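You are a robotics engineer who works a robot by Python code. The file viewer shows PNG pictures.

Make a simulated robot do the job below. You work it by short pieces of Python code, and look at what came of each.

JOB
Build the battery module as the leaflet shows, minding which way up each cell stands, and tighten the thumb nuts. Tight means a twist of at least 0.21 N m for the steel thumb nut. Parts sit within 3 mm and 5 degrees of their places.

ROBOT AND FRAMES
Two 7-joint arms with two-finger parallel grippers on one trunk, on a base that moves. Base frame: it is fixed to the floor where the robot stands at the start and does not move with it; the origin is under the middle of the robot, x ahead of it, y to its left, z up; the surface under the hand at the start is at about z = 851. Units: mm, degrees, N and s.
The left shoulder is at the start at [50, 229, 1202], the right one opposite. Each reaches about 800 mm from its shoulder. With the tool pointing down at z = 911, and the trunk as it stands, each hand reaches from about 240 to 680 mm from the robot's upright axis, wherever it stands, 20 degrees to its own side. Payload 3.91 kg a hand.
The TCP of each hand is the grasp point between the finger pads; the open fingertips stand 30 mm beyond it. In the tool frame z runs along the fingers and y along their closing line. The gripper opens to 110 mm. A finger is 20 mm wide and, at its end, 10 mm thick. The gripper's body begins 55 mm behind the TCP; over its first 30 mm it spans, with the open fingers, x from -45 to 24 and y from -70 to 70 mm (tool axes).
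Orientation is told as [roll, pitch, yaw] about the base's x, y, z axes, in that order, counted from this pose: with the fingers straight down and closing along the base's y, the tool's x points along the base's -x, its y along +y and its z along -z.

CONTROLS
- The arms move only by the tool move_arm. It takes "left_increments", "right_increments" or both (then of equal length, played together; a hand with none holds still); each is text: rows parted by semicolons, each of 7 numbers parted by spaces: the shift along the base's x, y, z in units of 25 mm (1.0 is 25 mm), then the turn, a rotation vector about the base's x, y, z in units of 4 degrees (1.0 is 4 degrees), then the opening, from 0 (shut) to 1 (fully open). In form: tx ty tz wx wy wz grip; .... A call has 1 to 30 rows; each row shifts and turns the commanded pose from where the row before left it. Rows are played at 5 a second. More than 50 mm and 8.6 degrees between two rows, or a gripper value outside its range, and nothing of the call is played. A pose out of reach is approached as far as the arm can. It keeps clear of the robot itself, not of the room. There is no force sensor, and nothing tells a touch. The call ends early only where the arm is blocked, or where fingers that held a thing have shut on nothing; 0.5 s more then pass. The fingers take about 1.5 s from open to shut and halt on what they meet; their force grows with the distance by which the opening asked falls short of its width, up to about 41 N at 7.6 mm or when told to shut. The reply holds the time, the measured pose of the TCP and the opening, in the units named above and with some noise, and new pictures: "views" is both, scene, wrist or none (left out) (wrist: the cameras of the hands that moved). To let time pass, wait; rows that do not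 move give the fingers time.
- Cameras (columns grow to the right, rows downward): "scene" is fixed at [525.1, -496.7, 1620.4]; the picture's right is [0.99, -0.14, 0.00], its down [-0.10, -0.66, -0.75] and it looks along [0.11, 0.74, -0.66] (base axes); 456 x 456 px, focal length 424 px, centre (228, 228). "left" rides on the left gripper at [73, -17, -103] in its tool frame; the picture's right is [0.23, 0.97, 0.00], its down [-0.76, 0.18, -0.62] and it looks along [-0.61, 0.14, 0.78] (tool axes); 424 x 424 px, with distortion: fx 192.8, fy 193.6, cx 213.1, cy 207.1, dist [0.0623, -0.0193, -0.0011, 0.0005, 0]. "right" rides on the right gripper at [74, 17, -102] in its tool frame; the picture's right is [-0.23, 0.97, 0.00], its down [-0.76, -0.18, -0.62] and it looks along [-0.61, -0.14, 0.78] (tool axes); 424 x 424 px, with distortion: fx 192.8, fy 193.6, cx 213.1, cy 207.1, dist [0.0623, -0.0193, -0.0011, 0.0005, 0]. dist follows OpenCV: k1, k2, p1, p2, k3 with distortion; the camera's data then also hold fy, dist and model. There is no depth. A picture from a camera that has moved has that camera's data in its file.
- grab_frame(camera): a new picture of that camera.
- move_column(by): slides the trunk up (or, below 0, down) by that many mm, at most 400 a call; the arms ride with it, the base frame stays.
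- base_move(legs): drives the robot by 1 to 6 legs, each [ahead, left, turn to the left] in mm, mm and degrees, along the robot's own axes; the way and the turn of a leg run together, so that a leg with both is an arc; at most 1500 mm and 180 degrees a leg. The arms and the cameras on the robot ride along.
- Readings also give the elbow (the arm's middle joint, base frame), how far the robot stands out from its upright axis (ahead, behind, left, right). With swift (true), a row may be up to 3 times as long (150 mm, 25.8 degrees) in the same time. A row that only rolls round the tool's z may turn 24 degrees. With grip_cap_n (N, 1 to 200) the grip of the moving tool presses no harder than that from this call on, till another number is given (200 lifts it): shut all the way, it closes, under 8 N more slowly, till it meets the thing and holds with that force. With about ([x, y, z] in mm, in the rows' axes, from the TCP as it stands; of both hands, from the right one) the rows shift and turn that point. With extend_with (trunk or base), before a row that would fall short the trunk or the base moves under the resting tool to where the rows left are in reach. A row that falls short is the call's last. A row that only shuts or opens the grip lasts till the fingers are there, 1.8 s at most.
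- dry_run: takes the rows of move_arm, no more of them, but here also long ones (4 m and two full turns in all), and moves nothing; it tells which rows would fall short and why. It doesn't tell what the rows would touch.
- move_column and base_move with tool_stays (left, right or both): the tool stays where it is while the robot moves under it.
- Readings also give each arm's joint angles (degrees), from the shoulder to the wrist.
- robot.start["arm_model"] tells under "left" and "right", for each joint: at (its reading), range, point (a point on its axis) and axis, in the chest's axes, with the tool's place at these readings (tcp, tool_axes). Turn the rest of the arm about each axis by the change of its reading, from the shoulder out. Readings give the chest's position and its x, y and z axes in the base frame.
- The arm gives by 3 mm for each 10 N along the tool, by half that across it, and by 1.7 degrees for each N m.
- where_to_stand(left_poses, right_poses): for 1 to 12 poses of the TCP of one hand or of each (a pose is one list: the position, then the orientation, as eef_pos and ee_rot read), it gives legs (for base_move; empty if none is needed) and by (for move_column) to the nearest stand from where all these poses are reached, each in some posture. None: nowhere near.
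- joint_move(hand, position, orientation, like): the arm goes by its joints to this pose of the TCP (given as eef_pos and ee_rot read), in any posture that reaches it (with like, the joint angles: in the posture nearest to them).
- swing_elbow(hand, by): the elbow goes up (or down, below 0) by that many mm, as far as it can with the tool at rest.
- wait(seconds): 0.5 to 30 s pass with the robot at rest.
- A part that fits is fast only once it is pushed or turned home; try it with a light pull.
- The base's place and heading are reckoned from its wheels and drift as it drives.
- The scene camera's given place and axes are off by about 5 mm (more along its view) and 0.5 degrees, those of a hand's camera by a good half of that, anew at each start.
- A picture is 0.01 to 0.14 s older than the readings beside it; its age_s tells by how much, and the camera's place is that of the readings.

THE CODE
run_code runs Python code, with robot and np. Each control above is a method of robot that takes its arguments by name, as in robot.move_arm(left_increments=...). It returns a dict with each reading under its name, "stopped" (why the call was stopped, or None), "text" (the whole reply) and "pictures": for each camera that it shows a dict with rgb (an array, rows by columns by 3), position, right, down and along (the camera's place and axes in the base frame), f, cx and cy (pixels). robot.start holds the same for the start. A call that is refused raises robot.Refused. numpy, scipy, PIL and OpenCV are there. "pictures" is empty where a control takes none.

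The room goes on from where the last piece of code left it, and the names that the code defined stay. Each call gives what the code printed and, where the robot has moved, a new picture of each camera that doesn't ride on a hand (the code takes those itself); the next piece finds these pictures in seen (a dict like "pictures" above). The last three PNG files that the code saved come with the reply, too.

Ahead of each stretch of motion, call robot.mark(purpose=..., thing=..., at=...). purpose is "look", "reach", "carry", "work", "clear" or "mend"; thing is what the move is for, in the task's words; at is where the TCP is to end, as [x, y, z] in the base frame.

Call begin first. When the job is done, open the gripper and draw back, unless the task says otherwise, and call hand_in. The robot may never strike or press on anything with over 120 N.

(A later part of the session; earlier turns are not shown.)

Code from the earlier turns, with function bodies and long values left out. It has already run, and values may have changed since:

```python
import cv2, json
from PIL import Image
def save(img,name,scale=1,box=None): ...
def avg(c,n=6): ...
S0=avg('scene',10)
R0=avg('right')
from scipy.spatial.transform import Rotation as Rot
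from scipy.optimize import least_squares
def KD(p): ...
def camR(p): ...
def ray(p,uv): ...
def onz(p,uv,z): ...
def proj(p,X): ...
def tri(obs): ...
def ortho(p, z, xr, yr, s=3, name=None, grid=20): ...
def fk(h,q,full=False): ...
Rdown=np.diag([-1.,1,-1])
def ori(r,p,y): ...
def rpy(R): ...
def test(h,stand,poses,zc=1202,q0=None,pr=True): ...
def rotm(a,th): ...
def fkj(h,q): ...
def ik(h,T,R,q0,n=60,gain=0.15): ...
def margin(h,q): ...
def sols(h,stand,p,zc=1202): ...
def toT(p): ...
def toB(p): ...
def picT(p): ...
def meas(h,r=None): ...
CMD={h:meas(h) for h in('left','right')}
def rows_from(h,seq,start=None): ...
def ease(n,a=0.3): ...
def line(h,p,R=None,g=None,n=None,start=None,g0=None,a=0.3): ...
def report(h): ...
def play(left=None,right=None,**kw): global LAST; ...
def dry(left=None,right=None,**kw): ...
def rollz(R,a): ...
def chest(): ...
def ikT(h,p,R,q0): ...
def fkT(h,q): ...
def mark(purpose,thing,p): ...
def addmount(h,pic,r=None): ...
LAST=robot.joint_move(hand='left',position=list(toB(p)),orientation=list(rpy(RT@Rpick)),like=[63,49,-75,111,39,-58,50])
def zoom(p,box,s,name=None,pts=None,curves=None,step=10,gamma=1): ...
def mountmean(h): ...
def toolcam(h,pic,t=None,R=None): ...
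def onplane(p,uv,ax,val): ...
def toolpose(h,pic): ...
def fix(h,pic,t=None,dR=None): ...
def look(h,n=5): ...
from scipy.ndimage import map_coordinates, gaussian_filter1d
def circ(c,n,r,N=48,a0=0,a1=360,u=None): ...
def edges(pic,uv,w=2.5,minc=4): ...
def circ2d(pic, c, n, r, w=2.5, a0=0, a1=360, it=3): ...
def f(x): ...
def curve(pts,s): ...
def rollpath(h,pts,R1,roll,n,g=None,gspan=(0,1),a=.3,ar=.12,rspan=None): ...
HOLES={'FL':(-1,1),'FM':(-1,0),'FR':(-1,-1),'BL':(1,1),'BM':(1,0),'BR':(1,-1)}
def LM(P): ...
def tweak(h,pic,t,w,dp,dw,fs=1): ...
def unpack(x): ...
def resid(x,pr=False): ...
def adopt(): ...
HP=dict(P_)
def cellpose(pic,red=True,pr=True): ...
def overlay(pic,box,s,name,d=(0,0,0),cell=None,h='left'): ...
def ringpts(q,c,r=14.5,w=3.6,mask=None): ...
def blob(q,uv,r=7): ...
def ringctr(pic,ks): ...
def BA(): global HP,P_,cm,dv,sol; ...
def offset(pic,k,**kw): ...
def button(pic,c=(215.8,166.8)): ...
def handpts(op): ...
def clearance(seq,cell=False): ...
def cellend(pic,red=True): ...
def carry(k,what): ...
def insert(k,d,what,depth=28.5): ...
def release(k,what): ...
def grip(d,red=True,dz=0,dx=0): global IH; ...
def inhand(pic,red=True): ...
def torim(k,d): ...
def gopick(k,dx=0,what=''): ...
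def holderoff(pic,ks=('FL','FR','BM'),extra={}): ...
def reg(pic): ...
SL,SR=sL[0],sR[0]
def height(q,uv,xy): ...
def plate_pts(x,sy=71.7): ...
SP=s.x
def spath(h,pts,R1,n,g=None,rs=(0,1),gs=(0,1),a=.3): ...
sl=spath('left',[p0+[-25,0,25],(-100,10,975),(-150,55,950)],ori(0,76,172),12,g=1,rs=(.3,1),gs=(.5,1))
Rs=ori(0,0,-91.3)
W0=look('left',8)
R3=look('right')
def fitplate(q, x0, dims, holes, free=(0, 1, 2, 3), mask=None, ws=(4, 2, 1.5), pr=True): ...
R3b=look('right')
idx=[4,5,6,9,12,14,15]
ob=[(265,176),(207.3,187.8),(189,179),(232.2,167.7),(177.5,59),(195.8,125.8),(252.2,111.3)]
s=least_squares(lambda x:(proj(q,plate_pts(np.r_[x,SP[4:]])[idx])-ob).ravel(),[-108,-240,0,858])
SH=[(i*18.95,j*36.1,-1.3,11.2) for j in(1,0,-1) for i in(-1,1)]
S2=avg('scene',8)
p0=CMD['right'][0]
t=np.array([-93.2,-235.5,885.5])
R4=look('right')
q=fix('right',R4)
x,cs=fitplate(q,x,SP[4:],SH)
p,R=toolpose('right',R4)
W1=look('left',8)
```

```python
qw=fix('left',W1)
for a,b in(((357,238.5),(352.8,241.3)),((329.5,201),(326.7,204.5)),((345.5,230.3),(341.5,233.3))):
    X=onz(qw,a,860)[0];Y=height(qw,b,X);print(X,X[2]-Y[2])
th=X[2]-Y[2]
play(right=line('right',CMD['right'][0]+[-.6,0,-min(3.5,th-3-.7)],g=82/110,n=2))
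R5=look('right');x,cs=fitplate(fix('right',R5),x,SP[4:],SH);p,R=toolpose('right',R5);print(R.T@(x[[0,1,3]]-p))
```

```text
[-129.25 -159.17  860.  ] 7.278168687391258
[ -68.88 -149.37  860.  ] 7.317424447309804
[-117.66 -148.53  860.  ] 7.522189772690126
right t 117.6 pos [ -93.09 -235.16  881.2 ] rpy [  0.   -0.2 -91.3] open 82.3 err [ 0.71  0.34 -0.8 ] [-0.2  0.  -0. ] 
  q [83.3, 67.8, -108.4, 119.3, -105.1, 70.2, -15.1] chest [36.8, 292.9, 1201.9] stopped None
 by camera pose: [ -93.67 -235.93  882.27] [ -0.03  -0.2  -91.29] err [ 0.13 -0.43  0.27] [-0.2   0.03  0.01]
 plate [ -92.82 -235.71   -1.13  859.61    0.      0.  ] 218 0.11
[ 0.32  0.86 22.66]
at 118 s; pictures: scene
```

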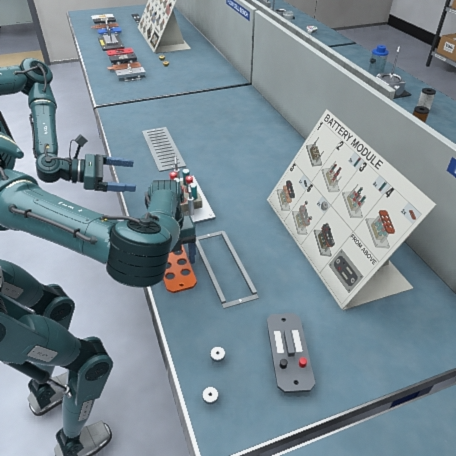

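```python
play(right=[(CMD['right'][0],Rs,0)])
R6=look('right');x,cs=fitplate(fix('right',R6),x,SP[4:],SH,free=range(6));p,R=toolpose('right',R6);SIH=R.T@(x[[0,1,3]]-p);print(SIH)
assert 66<LAST['right_opening']<75
p0=CMD['right'][0];C0=(SL+SR)/2;t=np.array([C0[0],C0[1],1006.]);Rs2=ori(0,0,-90.85)
mark('carry','spacer plate onto the studs and cells',(C0[0],C0[1],947))
s=spath('right',[p0+[0,0,50],p0+[10,5,140],t+[-20,-60,20],t],Rs2,14,a=.35)
print([p.round() for p,R,g in s])
play(right=s)
R7=look('right');p,R=toolpose('right',R7);c=p+R@SIH
x,cs=fitplate(fix('right',R7),[c[0],c[1],-.8,c[2],0,0],SP[4:],SH,free=range(6));print(R.T@(x[[0,1,3]]-p))
zoom(R7,(90,0,330,250),4.5,'a.png',pts=proj(fix('right',R7),[SL]+[np.r_[LM(HP)['h'+k][:2],934] for k in HOLES]+[LM(HP)[k] for k in('pFL','pBL','pBR','pFR')]))
W2=look('left',8);zoom(W2,(140,10,350,200),6,'b.png');
```

```text
right t 118.7 pos [ -92.82 -235.32  881.5 ] rpy [ -0.3  -0.1 -91.4] open 71.5 err [ 0.98  0.18 -0.5 ] [-0.09  0.3  -0.1 ] 
  q [83.3, 67.8, -108.3, 119.1, -104.6, 70.3, -15.5] chest [36.7, 292.9, 1201.9] stopped None
 by camera pose: [ -92.56 -235.51  882.44] [ -0.24  -0.2  -91.46] err [ 1.24 -0.01  0.44] [-0.2   0.25 -0.16]
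 plate [ -92.9  -235.26   -1.42  859.72    0.21    0.29] 217 0.12
[ 0.31 -0.25 22.72]
[array([ -94., -235.,  886.]), array([ -94., -235.,  897.]), array([ -93., -235.,  917.]), array([ -90., -231.,  943.]), array([ -83., -218.,  974.]), array([ -71., -193.,  999.]), array([ -58., -160., 1012.]), array([ -44., -125., 1018.]), array([ -30.,  -90., 1020.]), array([ -18.,  -58., 1018.]), array([  -9.,  -33., 1014.]), array([  -3.,  -15., 1010.]), array([   1.,   -5., 1007.]), array([   2.,   -1., 1006.])]
right t 121.8 pos [   0.79   -1.09 1007.  ] rpy [ -0.3   0.1 -90.9] open 71.5 err [-0.98 -0.04  1.  ] [ 0.1   0.3  -0.05] 
  q [94.3, 24.0, -97.4, 79.5, -84.8, 85.2, -15.0] chest [37.0, 292.5, 1200.2] stopped None
 by camera pose: [   0.65   -0.51 1005.91] [ -0.33  -0.01 -90.82] err [-1.12  0.53 -0.09] [-0.    0.33  0.03]
 plate [  0.17  -0.31  -0.65 982.98   0.15   0.34] 198 0.16
[ 0.2  -0.36 22.93]
 by camera pose: [-152.     55.35  950.74] [ -0.44  75.79 171.39] err [-2.    0.35  0.74] [ 0.14  0.19 -0.18]
at 122 s; pictures: scene, a.png, b.png
```

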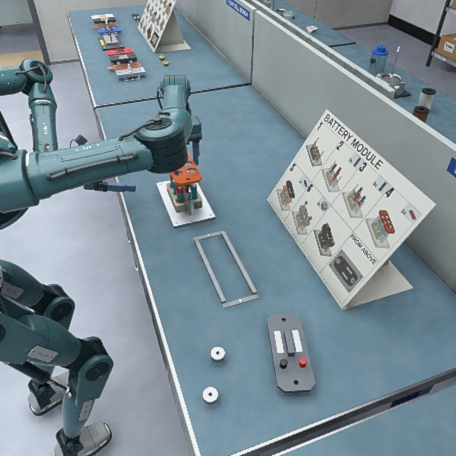

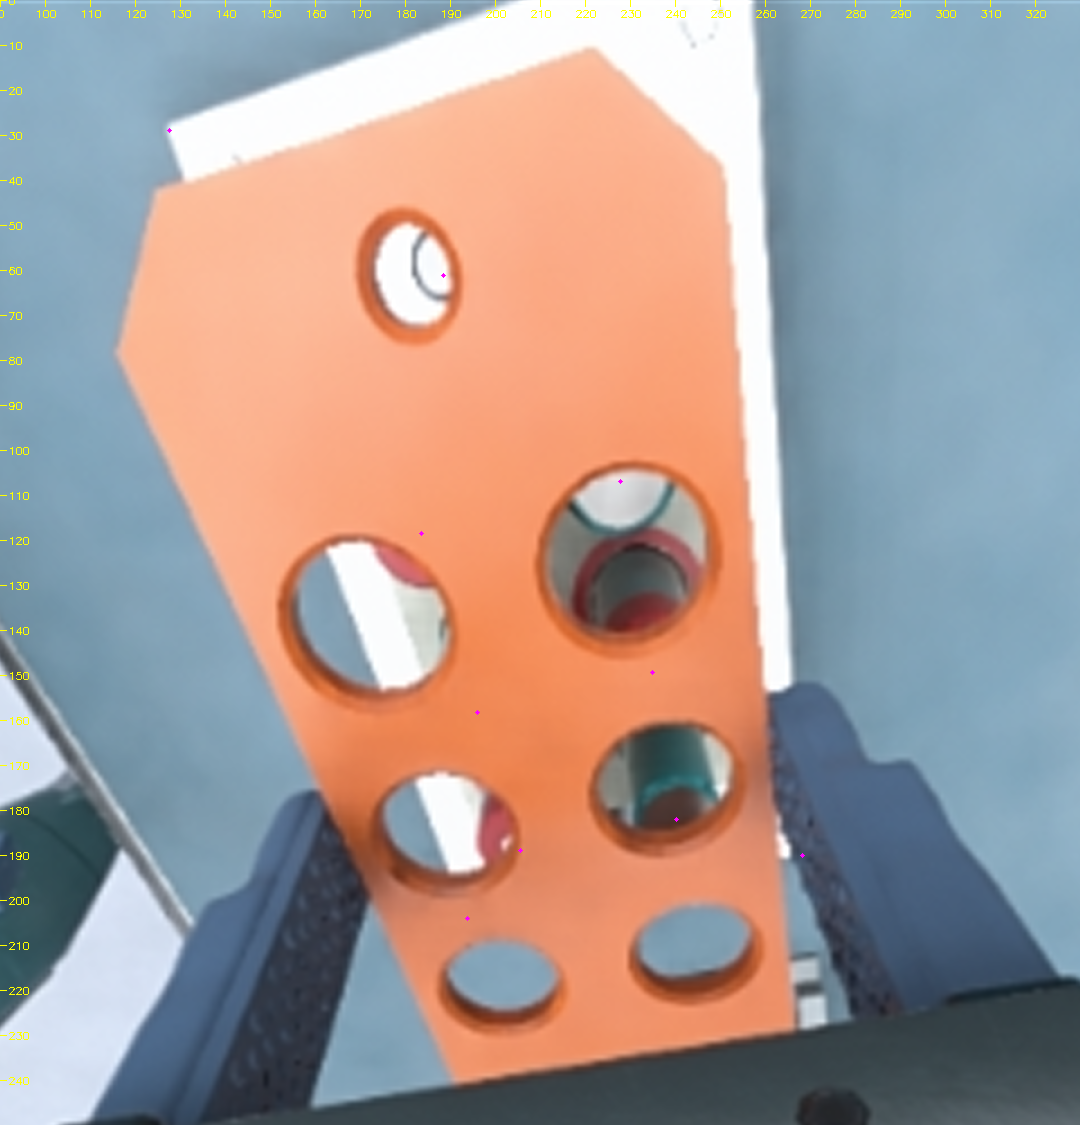

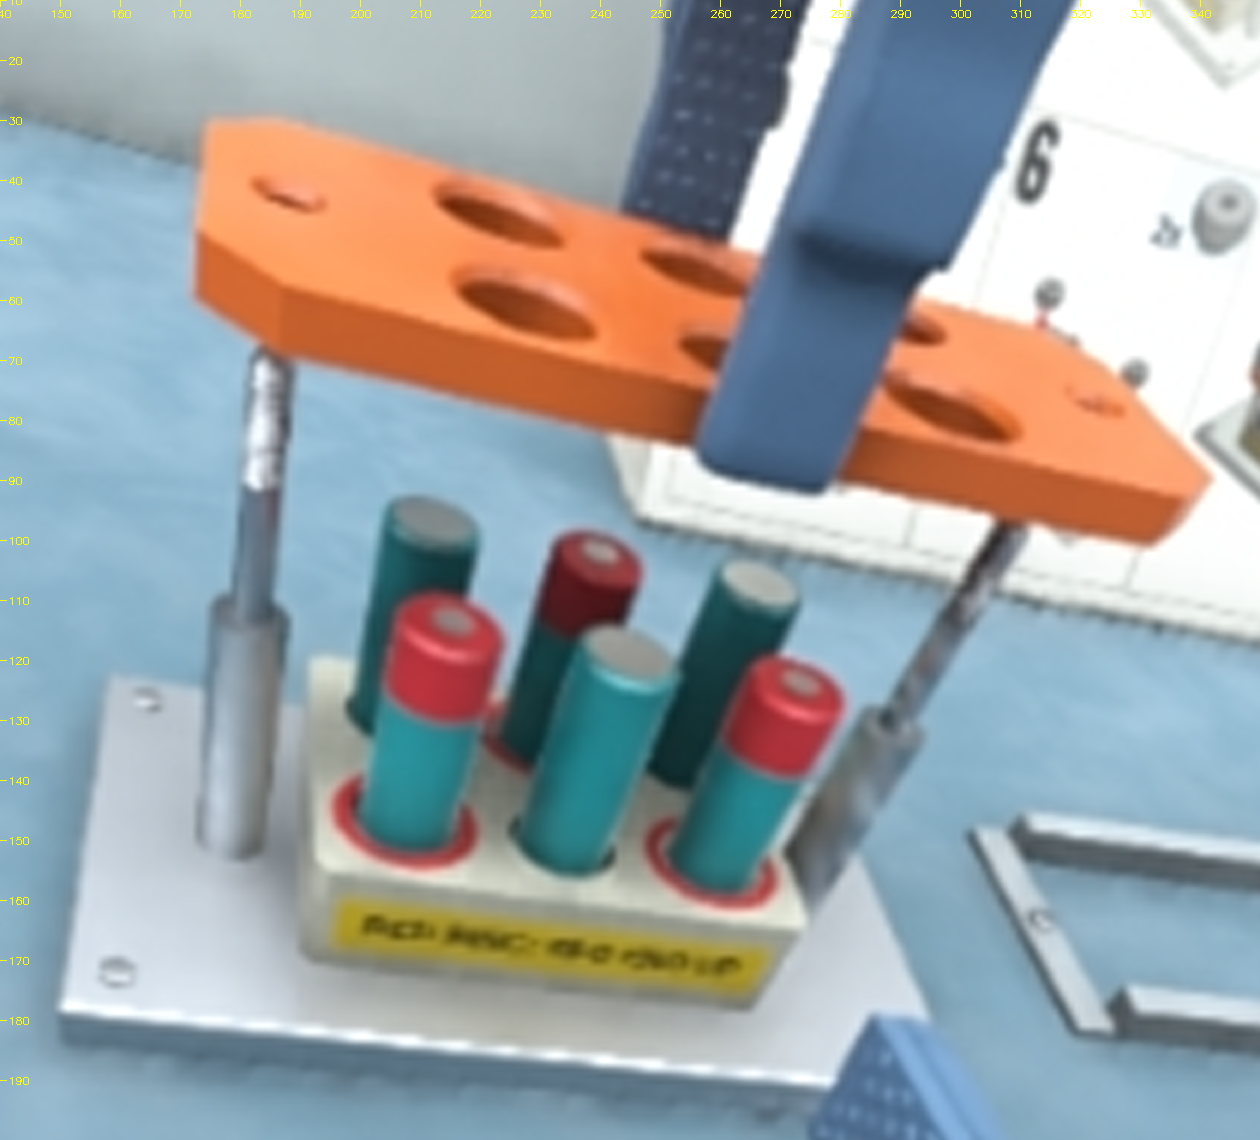

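```python
def regcam(q,X,uv,prior=(3,3,3,.5,.5,.5)):
    def mk(x):
        o=dict(q);o['position']=q['position']+x[:3];Rw=Rot.from_rotvec(np.radians(x[3:])).as_matrix()
        for k in('right','down','along'):o[k]=Rw@q[k]
        return o
    s=least_squares(lambda x:np.r_[(proj(mk(x),X)-uv).ravel()/.3,x/prior],np.zeros(6),loss='soft_l1');print(' reg',s.x,(s.fun[:-6]*.3).round(1));return mk(s.x)
lm=LM(HP);ct=lambda k:np.r_[lm['h'+k][:2],934]
QW=regcam(fix('left',W0),[lm['pFL'],lm['pBL'],ct('BL'),ct('BM'),ct('BR'),ct('FL'),ct('FM'),ct('FR'),lm['hFL'],lm['hFR'],SL,SR],
  np.array([(150,178.3),(158.3,122.5),(212.2,96.7),(239.8,102),(266.4,107.1),(215,113.5),(245,118.7),(273.4,123.4),(207.3,146.3),(258.7,153.3),(185.2,69.7),(308.6,96.8)]))
ob=np.array([(173,48.3),(186.7,58),(174.3,30),(186.5,29.5),(341.7,89.7),(336.8,93)]);idx=[0,7,1,2,5,6]
s=least_squares(lambda x:(proj(QW,plate_pts(np.r_[x,SP[4:]])[idx])-ob).ravel(),[0,0,0,983]);print('left cam: spacer',s.x,s.fun,'target',C0,HP['yaw'])
def holderR(pic,extra,mask):
    q=fix('right',pic);x=np.zeros(4)
    def W(x,P):return (np.array(P)-[C0[0],C0[1],0])@rotm([0,0,1],np.radians(x[3])).T+[C0[0],C0[1],0]+x[:3]
    for w in(3,2):
        D=[]
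        for a,b in(('pFL','pBL'),('pBL','pBR'),('pFR','pFL')):
            P=lm[a]+np.linspace(.02,.98,50)[:,None]*(lm[b]-lm[a]);uv=proj(q,W(x,P));E,N,ok=edges(q,uv,w,15)
            ok&=map_coordinates(mask,[uv[:,1],uv[:,0]],order=0)==0;D.append((P[ok],E[ok],N[ok]))
        n=[len(d[0]) for d in D];P,E,N=[np.concatenate(v) for v in zip(*D)]
        s=least_squares(lambda x:np.r_[((proj(q,W(x,P))-E)*N).sum(1),np.ravel([4*(proj(q,W(x,X))[0]-u) for X,u in extra]),x*[.1,.1,.5,.5]],x,loss='soft_l1',f_scale=.5);x=s.x
    print(' holder in right view',x,n,np.abs(s.fun).mean().round(2),s.fun[-4-2*len(extra):-4]/4);return x
q=fix('right',R7);im=R7['rgb'].astype(int)
m=cv2.dilate(((im[...,0]-im[...,2]>30)|(im.sum(2)<300)).astype(np.uint8),np.ones((5,5),np.uint8))
hx=holderR(R7,[],m)
print('spacer-holder',x[[0,1]]-C0[:2]-hx[:2],x[2]-HP['yaw']-hx[3])
zoom(R7,(165,40,200,80),22,'a.png',curves=[proj(q,circ(SL+hx[:3],(0,0,1),3.7))],step=5);
```

```text
reg [ 0.77 -0.75  0.44  0.08  0.1  -0.09] [ 0.5 -0.2 -0.   0.3  0.  -0.1  0.2  0.  -0.3 -0.2 -0.2  0.1 -0.   0.2 -0.1  0.2 -0.1  0.6 -0.5  0.3  0.4 -0.8  0.2 -0.4]
left cam: spacer [  1.45  -1.17  -1.54 983.05] [-0.95  0.3  -0.32 -0.07  0.33  0.53  0.7   0.67  0.36 -0.87  0.08 -0.62] target [  1.77  -1.04 962.28] -0.7373612292111839
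 holder in right view [-0.03  1.16  0.72  0.2 ] [31, 34, 16] 0.11 []
spacer-holder [-1.57 -0.42] -0.11092850525902467
at 122 s; pictures: a.png
```

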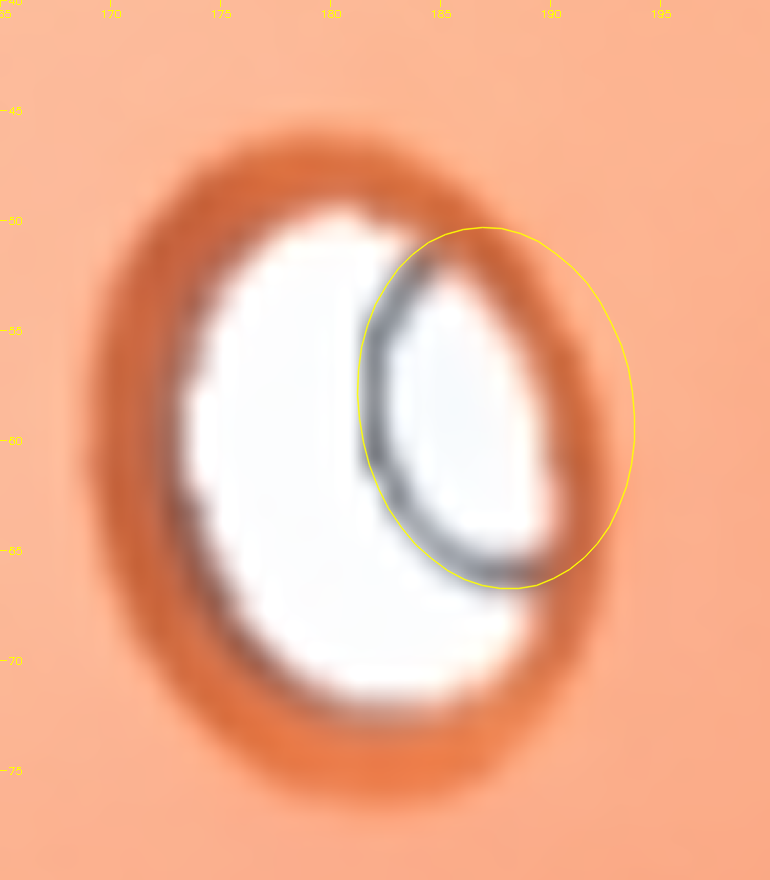

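```python
Rs2=ori(-.1,-.25,0.05)@Rdown@Rs2
play(right=line('right',CMD['right'][0]+[1.5,.4,-9],Rs2,n=3))
def spcheck():
    pic=look('right');p,R=toolpose('right',pic);c=p+R@SIH
    x,cs=fitplate(fix('right',pic),[c[0],c[1],-.8,c[2],0,0],SP[4:],SH,free=range(6));print(' in hand',R.T@(x[[0,1,3]]-p))
    im=pic['rgb'].astype(int);m=cv2.dilate(((im[...,0]-im[...,2]>30)|(im.sum(2)<300)).astype(np.uint8),np.ones((5,5),np.uint8))
    hx=holderR(pic,[],m);d=np.r_[x[[0,1]]-C0[:2]-hx[:2],x[3]-hx[2],x[2]-HP['yaw']-hx[3]];print(' spacer-holder, top z, yaw',d)
    return pic,d
R8,d=spcheck()
zoom(R8,(100,0,290,240),4.5,'a.png');W3=look('left');zoom(W3,(140,10,350,200),6,'b.png');
```

```text
right t 122.9 pos [  1.54  -0.94 997.7 ] rpy [  0.2  -0.1 -90.8] open 71.5 err [-1.73 -0.29  0.7 ] [-0.    0.05  0.  ] 
  q [93.6, 23.7, -97.9, 79.3, -85.7, 84.3, -15.0] chest [37.1, 292.5, 1200.1] stopped None
 by camera pose: [  2.19  -0.36 997.14] [  0.14  -0.06 -90.93] err [-1.08  0.29  0.14] [ 0.03  0.12 -0.13]
 plate [  1.91  -0.16  -0.82 974.27   0.13  -0.04] 202 0.17
 in hand [ 0.21 -0.33 22.87]
 holder in right view [-0.22  0.56  0.12  0.08] [31, 32, 12] 0.09 []
 spacer-holder, top z, yaw [  0.37   0.32 974.15  -0.16]
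 by camera pose: [-151.9    55.33  950.73] [ -0.43  75.79 171.4 ] err [-1.9   0.33  0.73] [ 0.13  0.19 -0.18]
at 123 s; pictures: scene, a.png, b.png
```

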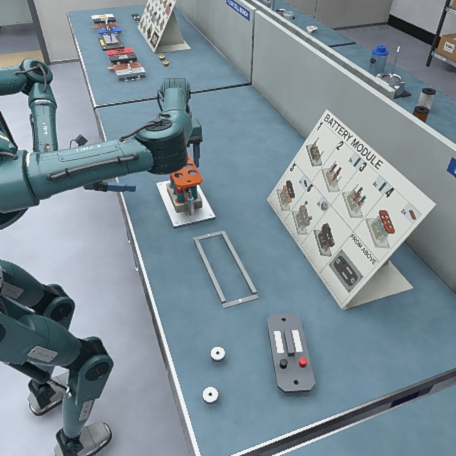

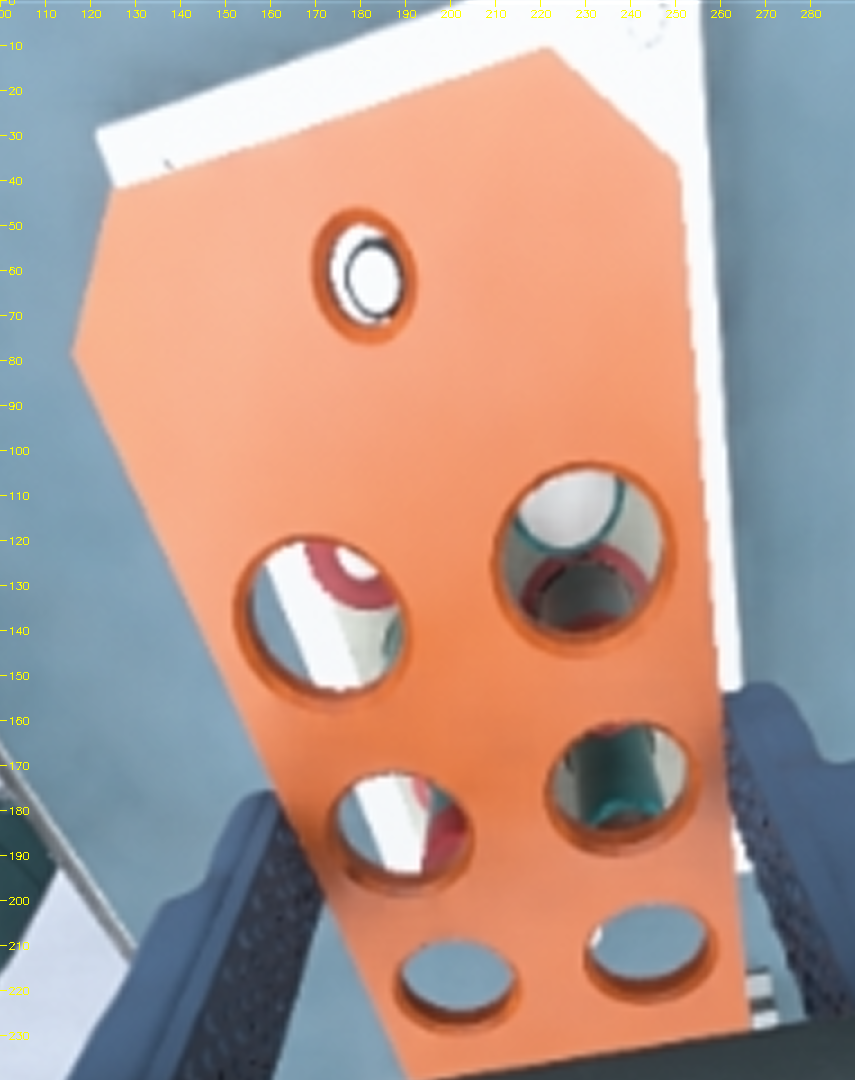

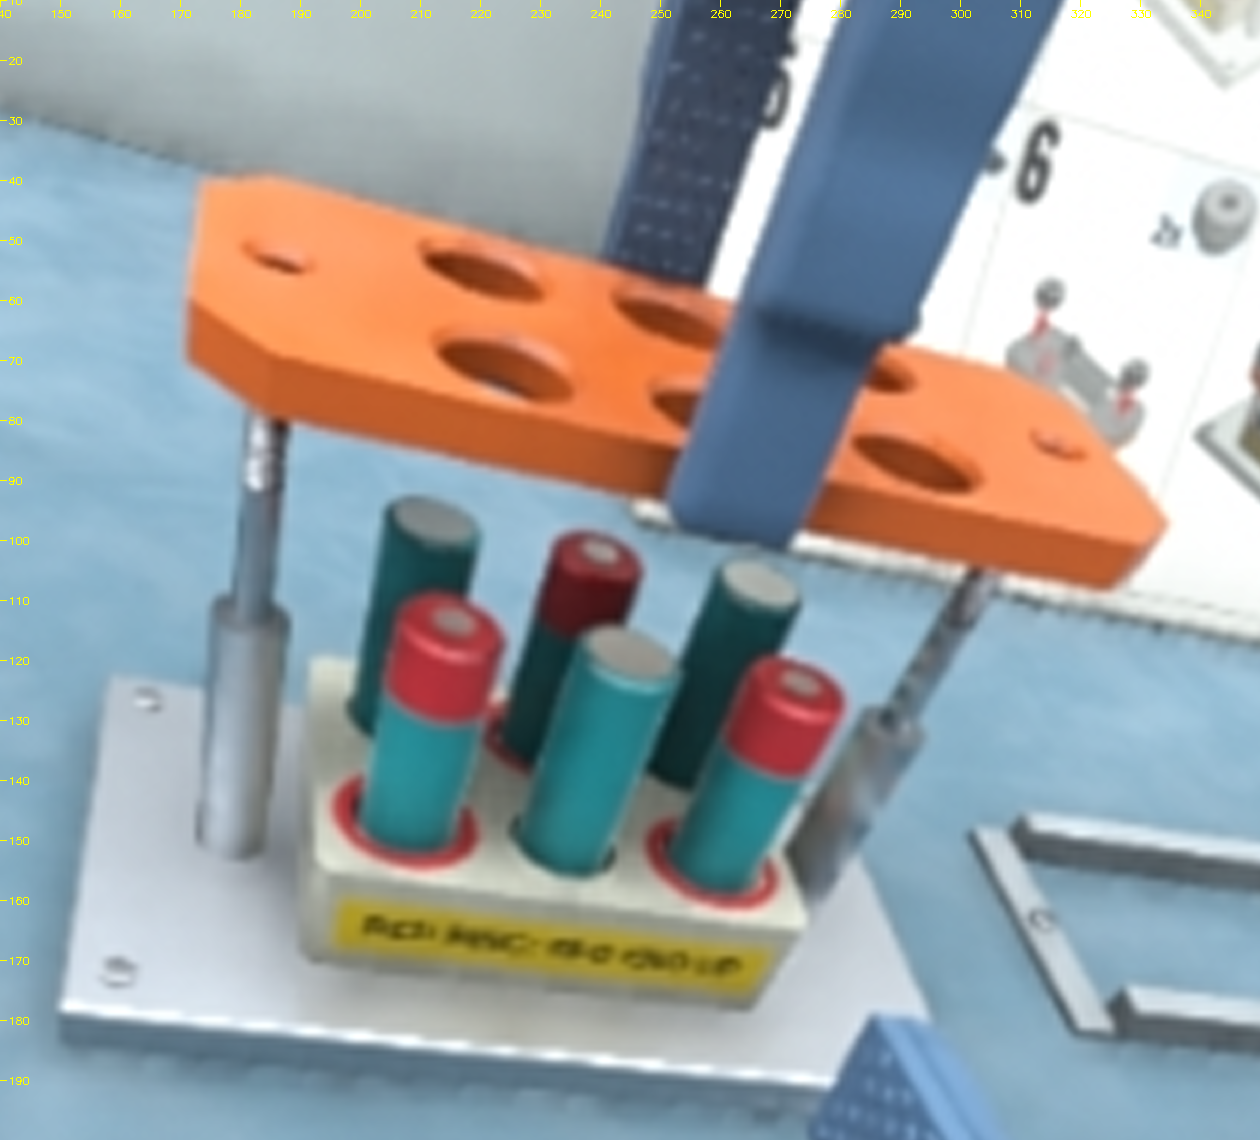

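```python
Rs2=ori(0,0,.12)@Rdown@Rs2
p0=CMD['right'][0]
play(right=spath('right',[p0+[-.3,-.3,-3],p0+[-.3,-.3,-30]],Rs2,7,rs=(0,.3),a=.4))
R9,d=spcheck()
if np.hypot(d[0],d[1])<.9 and d[2]<946:
    p0=CMD['right'][0]
    play(right=spath('right',[p0+[-d[0],-d[1],-2],p0+[-d[0],-d[1],924.3-d[2]]],Rs2,6,a=.4))
    Ra,d=spcheck();zoom(Ra,(90,0,290,240),4.5,'a.png')
else: zoom(R9,(90,0,290,240),4.5,'a.png')
W3=look('left');zoom(W3,(140,40,350,200),6,'b.png');
```

```text
right t 124.6 pos [  3.51  -0.33 966.8 ] rpy [  0.1  -0.4 -90.6] open 71.5 err [ 0.54  0.61 -0.2 ] [-0.3   0.15  0.08] 
  q [90.7, 23.0, -99.2, 78.4, -87.7, 81.9, -15.3] chest [37.1, 292.2, 1200.1] stopped None
 by camera pose: [  2.69  -0.95 965.94] [  0.09  -0.43 -90.57] err [-0.28 -0.01 -1.06] [-0.34  0.17  0.11]
 plate [  2.37  -0.89  -0.43 942.98  -0.5    0.13] 200 0.2
 in hand [ 0.23 -0.36 22.96]
 holder in right view [ 0.61 -0.23 -0.87  0.18] [23, 29, 4] 0.11 []
 spacer-holder, top z, yaw [ -0.01   0.38 943.85   0.13]
right t 126.0 pos [  2.55   0.48 948.1 ] rpy [  0.1  -0.2 -90.6] open 71.5 err [-0.43  1.81  0.65] [-0.1   0.15  0.08] 
  q [88.9, 22.9, -99.9, 77.9, -88.9, 79.9, -15.4] chest [36.7, 292.0, 1200.2] stopped None
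 by camera pose: [  3.55   0.08 948.45] [  0.13  -0.22 -90.63] err [0.56 1.41 1.  ] [-0.12  0.13  0.05]
 plate [  3.34   0.35  -0.58 924.87  -0.48   1.18] 159 0.2
 in hand [ 0.36 -0.27 23.58]
 holder in right view [ 1.47  0.76 -0.31  0.12] [20, 25, 6] 0.13 []
 spacer-holder, top z, yaw [  0.1    0.63 925.18   0.04]
 by camera pose: [-149.12   53.65  952.43] [ -0.08  75.77 171.72] err [ 0.88 -1.35  2.43] [ 0.05  0.22 -0.2 ]
at 126 s; pictures: scene, a.png, b.png
```

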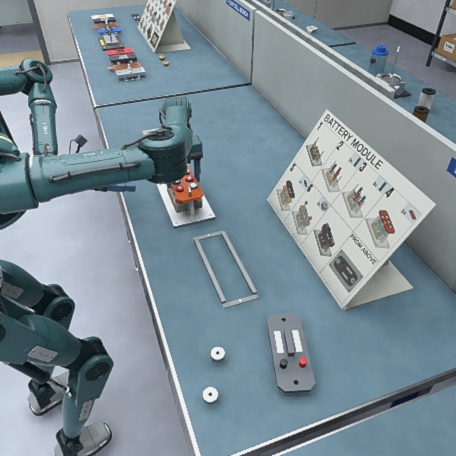

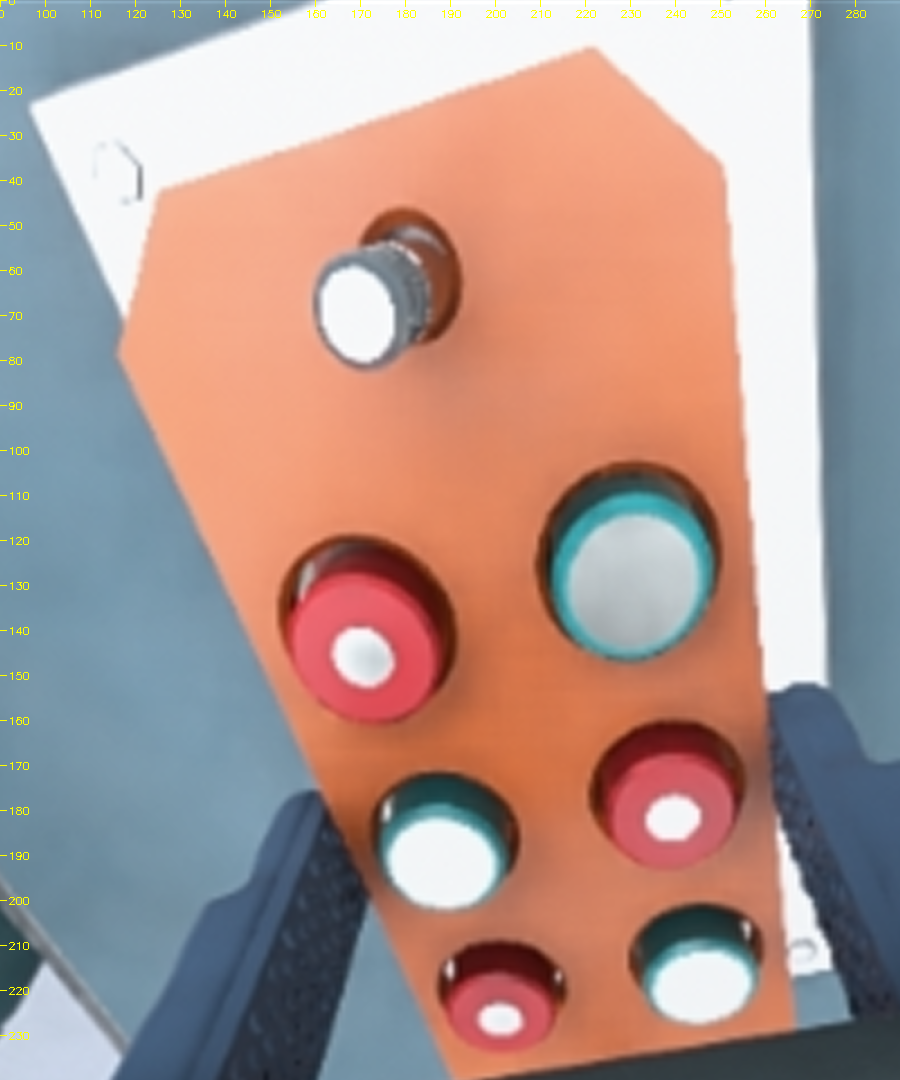

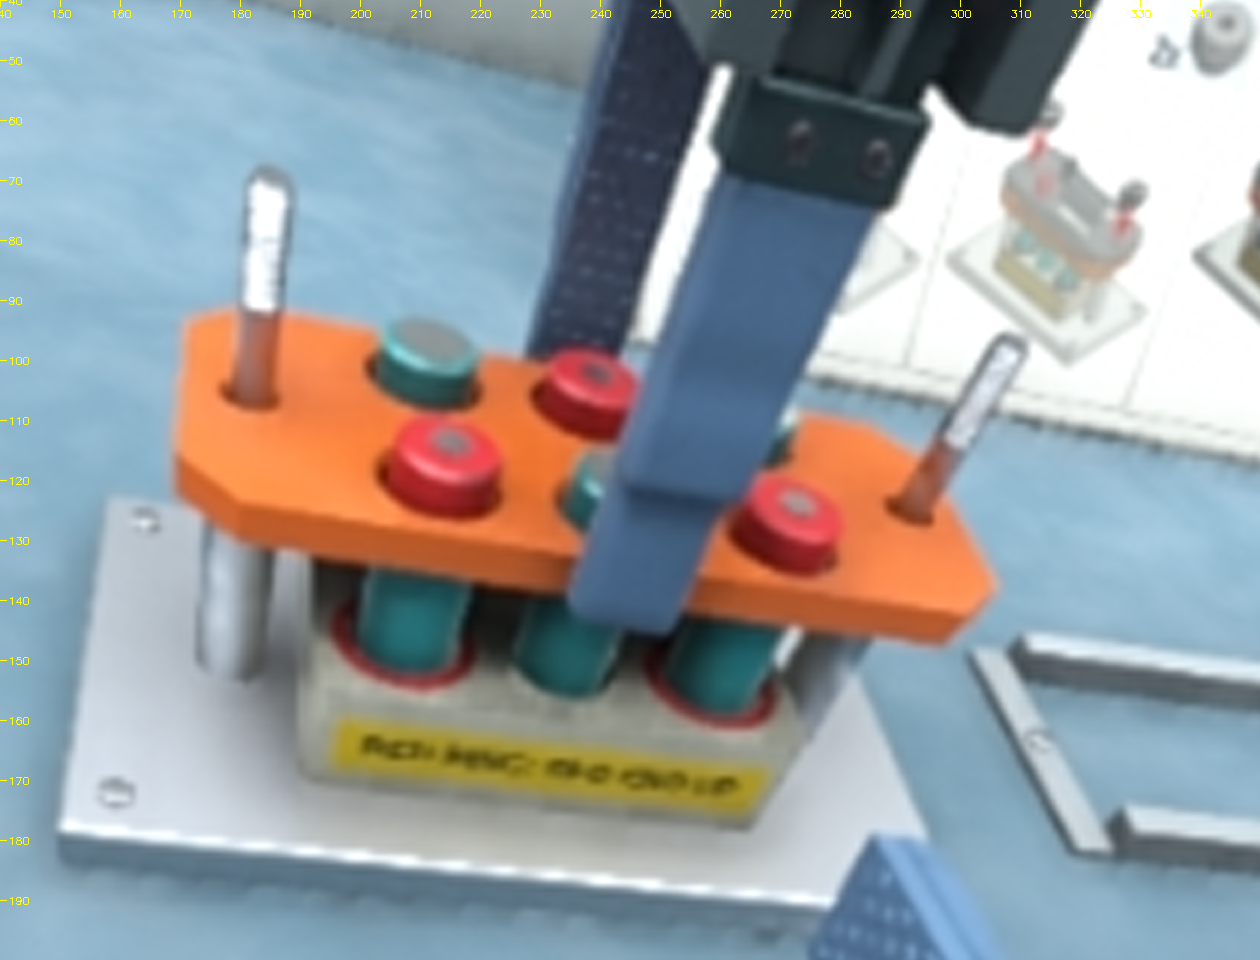

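```python
S3=avg('scene',10)
Image.fromarray(np.hstack([zoom(S3,(190,300,330,415),7),zoom(S0,(145,205,245,320),7)])).save('a.png')
zoom(R0,(145,85,325,245),7,'b.png');
```

```text
at 126 s; pictures: a.png, b.png
```

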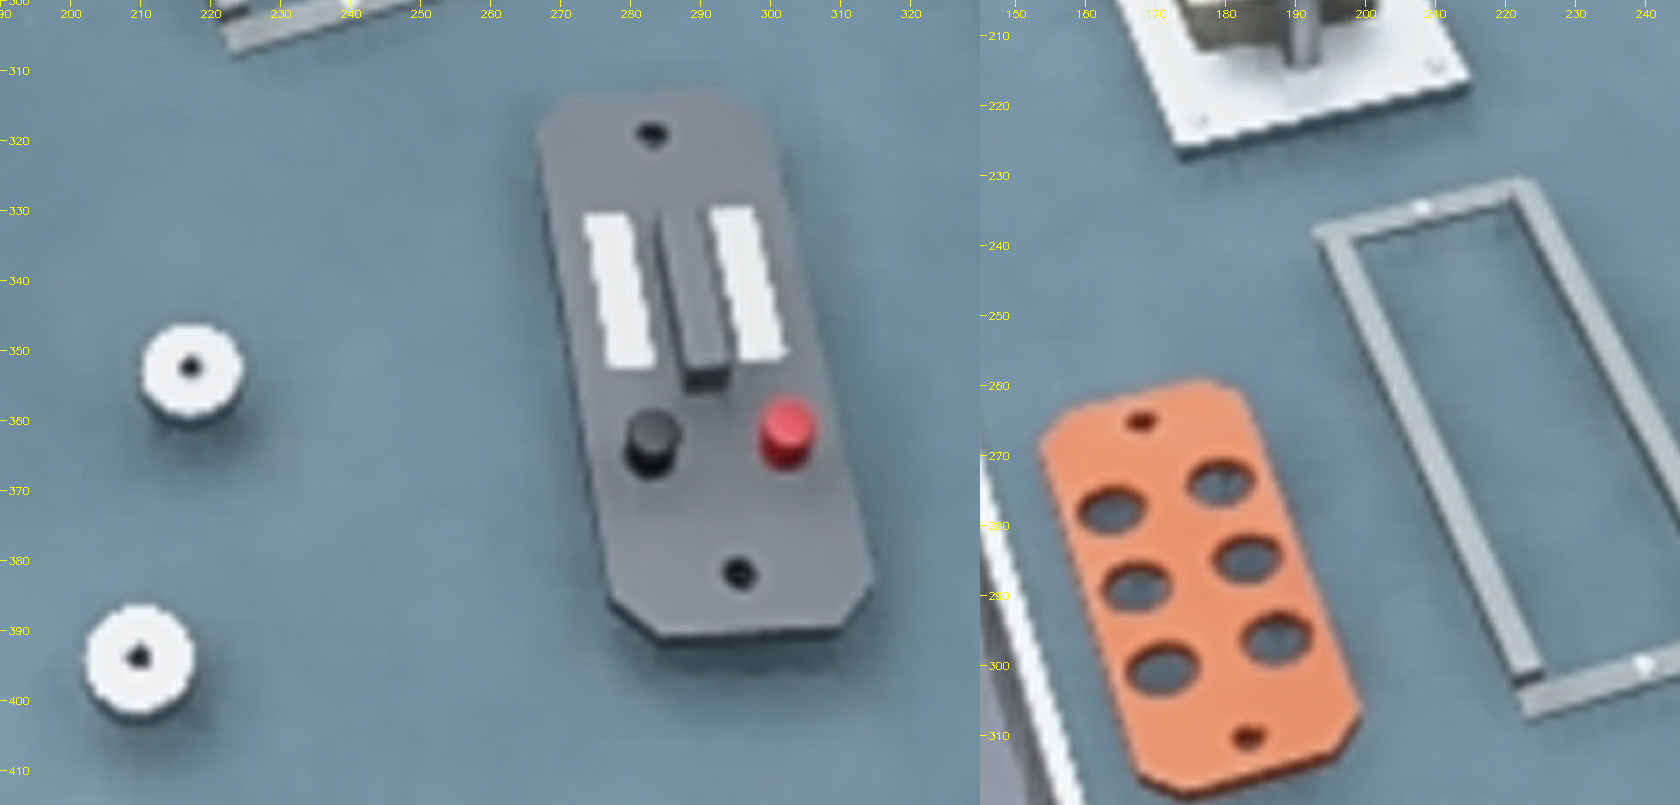

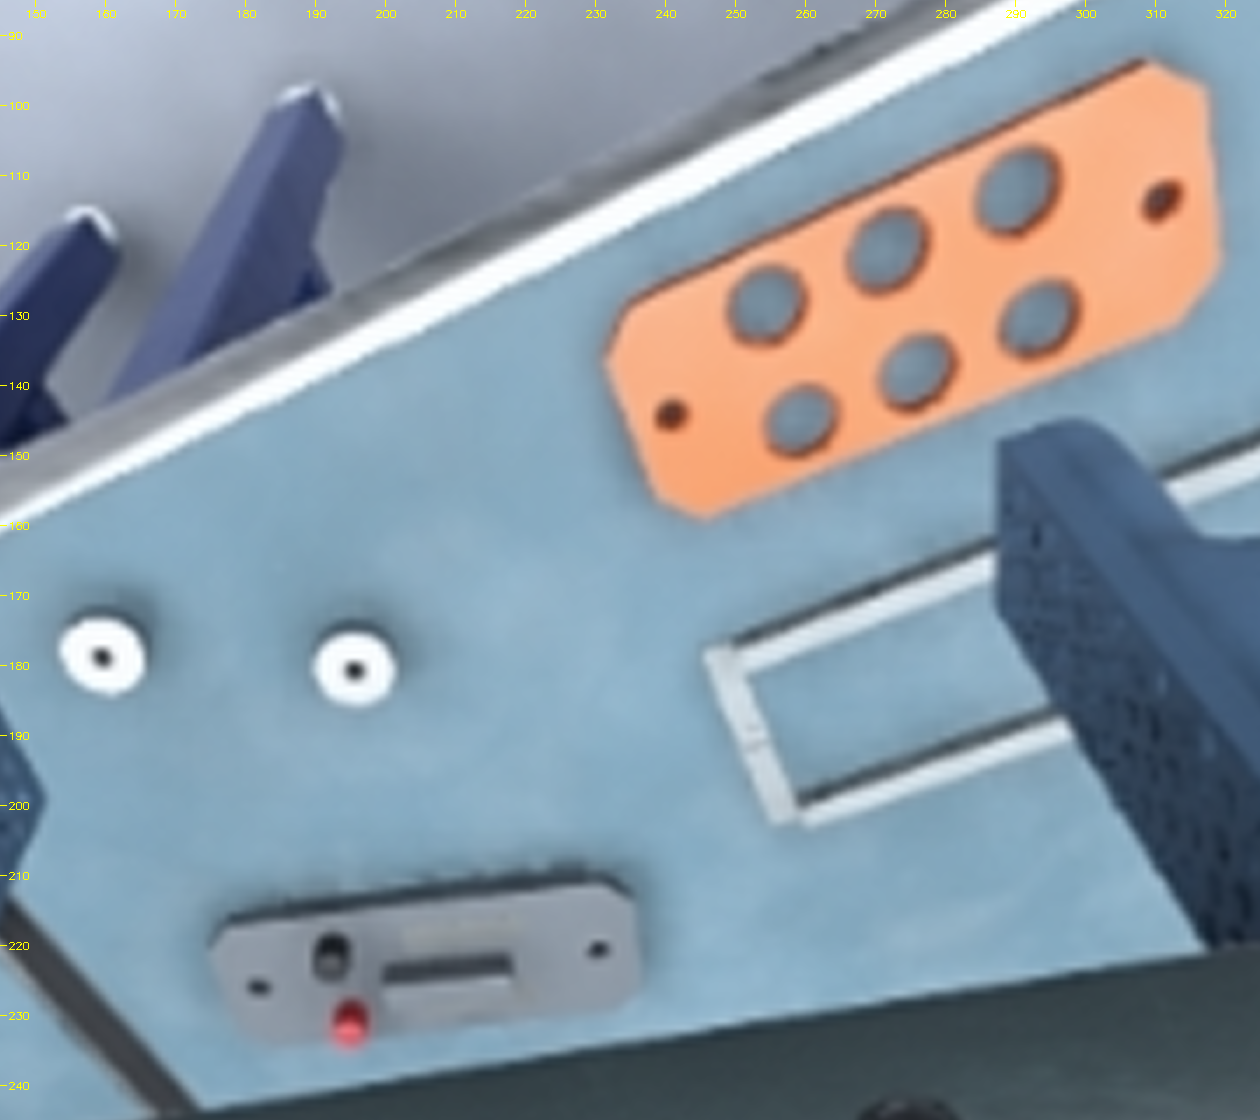

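```python
sp0=plate_pts(np.r_[SP[:3],860,SP[4:]])
QS=regcam(picT(S0),np.r_[sp0[8:16],[lm['pFR'],lm['pBR'],lm['pFL'],lm['pBL'],lm['tFR'],lm['tBR'],lm['tFL']]],
  np.array([(168,265.2),(183.3,310.3),(163.7,277.7),(179.3,273.8),(167.3,288.7),(183,284.8),(171,300.4),(187.2,296.1),(173.1,226),(215,216.4),(156,183.2),(193.4,175.4),(159.1,170.5),(186,165.5),(141.8,131.3)]),prior=(8,8,8,.7,.7,.7))
QR0=regcam(fix('right',picT(R0)),np.r_[sp0[8:16],[lm['pFR'],lm['pBR']]],np.array([(311,113.6),(241,144.3),(290.3,112.3),(293.5,130.6),(271.8,120.8),(276,138.2),(254.5,128.6),(259.4,145.1),(390,104),(386.3,158.5)]),prior=(5,5,1.5,.2,.2,.6))
for n,a,b in(('hole far',(283.2,319),(230.5,220.6)),('hole near',(295.6,381.8),(182,225.9)),('red top',(302.6,360.3),(195,232.3)),('rib corner',(287.7,352.8),(199.7,225.6)),('rib corner2',(284.3,330.3),(218.3,223.8)),('nut1',(217.3,352.4),(195.6,180.7)),('nut2',(209.9,393.8),(159.6,178.9))):
    print(n,tri([(QS,a),(QR0,b)]))
for z in(864,868,872):
    X=onz(QS,[(283.2,319),(295.6,381.8)],z);print(z,X.mean(0),np.linalg.norm(X[0]-X[1]),np.degrees(np.arctan2(X[1,0]-X[0,0],X[0,1]-X[1,1])))
print(onz(QS,[(287.7,352.8),(294.2,352.2)],885),onz(QS,[(202,394),(217.8,394)],870))
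```

```text
reg [-8.86 -4.74 -3.77 -0.19  0.01 -0.56] [ 0.   0.2 -0.1  0.   0.   0.  -0.1 -0.  -0.   0.1  0.1 -0.2 -0.   0.1  0.1 -0.   0.1 -0.3 -0.2 -0.3 -0.  -0.  -0.1  0.2 -0.1  0.3  0.1  0.   0.2
 -0.2]
 reg [-0.01 -0.85  0.7   0.05  0.03 -0.49] [-0.2 -0.3  0.  -0.1  0.  -0.   0.   0.   0.  -0.  -0.  -0.  -0.1  0.1 -0.1  0.2  1.4  0.4 -0.2 -0.2]
hole far (array([  80.64, -484.86,  868.09]), [array([-0.08,  0.13]), array([0.08, 0.09])])
hole near (array([  38.9 , -621.98,  867.33]), [array([-0.09,  0.11]), array([0.06, 0.07])])
red top (array([  67.56, -593.02,  880.48]), [array([-0.11,  0.15]), array([0.08, 0.09])])
rib corner (array([  48.63, -567.8 ,  880.68]), [array([ 0.1 , -0.14]), array([-0.08, -0.09])])
rib corner2 (array([  66.28, -517.62,  879.37]), [array([ 0.1 , -0.15]), array([-0.09, -0.1 ])])
nut1 (array([ -78.58, -511.41,  868.85]), [array([-0.12,  0.11]), array([0.08, 0.1 ])])
nut2 (array([-120.28, -587.64,  868.64]), [array([-0.09,  0.07]), array([0.06, 0.07])])
864 [  61.49 -551.21  864.  ] 144.62132914147935 -17.000552646198358
868 [  59.97 -553.35  868.  ] 143.85271440330496 -17.000552646198354
872 [  58.45 -555.49  872.  ] 143.08409966513057 -17.000552646198354
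[[  46.7  -570.27  885.  ]
 [  59.17 -573.58  885.  ]] [[-133.98 -583.46  870.  ]
 [-106.8  -593.75  870.  ]]
at 126 s; pictures: none, as the robot has not moved
```

```python
mark('clear','let go of the spacer plate',CMD['right'][0])
play(right=[(CMD['right'][0],CMD['right'][1],86/110)])
W4=look('left');zoom(W4,(140,40,350,200),5,'b.png')
Rl=ori(0,0,-107);t=np.array([60,-553.3,925.]);p0=CMD['right'][0]
s=spath('right',[p0+[0,0,45],p0+[0,-10,95],(40,-400,1030),t+[0,0,50],t],Rl,20,g=28/110,gs=(.45,.85))
print([p.round() for p,R,g in s])
mark('reach','lid, by its rib',(60,-553.3,900));play(right=s)
Rb=look('right');q=fix('right',Rb)
LH=[(0,71.8,-1.3,4.7)]
x,cs=fitplate(q,[60,-553.4,-17,868,0,0],SP[4:],LH,ws=(6,3,1.5))
zoom(Rb,(110,0,320,250),4.5,'a.png',curves=[c for c in cs if c.min()>-500]);
```

```text
right t 126.8 pos [  3.58   0.98 947.2 ] rpy [  0.1  -0.1 -90.6] open 86.4 err [ 0.59  2.31 -0.25] [-0.    0.15  0.08] 
  q [88.8, 22.7, -99.9, 77.8, -89.0, 79.7, -15.4] chest [37.0, 292.5, 1200.1] stopped None
 by camera pose: [-148.89   53.95  952.1 ] [  0.05  75.75 171.85] err [ 1.11 -1.05  2.1 ] [ 0.02  0.25 -0.2 ]
[array([  3.,  -1., 951.]), array([  3.,  -2., 963.]), array([  3.,  -4., 982.]), array([   4.,  -16., 1005.]), array([   7.,  -46., 1022.]), array([  10.,  -87., 1030.]), array([  15., -133., 1033.]), array([  19., -179., 1034.]), array([  24., -224., 1032.]), array([  28., -270., 1030.]), array([  33., -316., 1026.]), array([  37., -361., 1020.]), array([  42., -406., 1013.]), array([  48., -451., 1003.]), array([  52., -491.,  989.]), array([  56., -521.,  974.]), array([  58., -541.,  957.]), array([  60., -551.,  940.]), array([  60., -553.,  929.]), array([  60., -553.,  925.])]
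right t 131.1 pos [  61.9 -550.6  925.3] rpy [  -0.3    0.2 -106.9] open 27.6 err [1.9 2.7 0.3] [0.28 0.23 0.1 ] 
  q [84.1, 77.0, -100.8, 58.3, -82.0, 75.5, -73.8] chest [37.3, 294.2, 1201.7] stopped None
 by camera pose: [  60.04 -551.13  924.48] [  -0.38    0.18 -106.94] err [ 0.04  2.17 -0.52] [0.29 0.31 0.06]
 plate [  59.26 -554.99  -17.09  866.2     0.      0.  ] 79 0.15
at 131 s; pictures: scene, b.png, a.png
```

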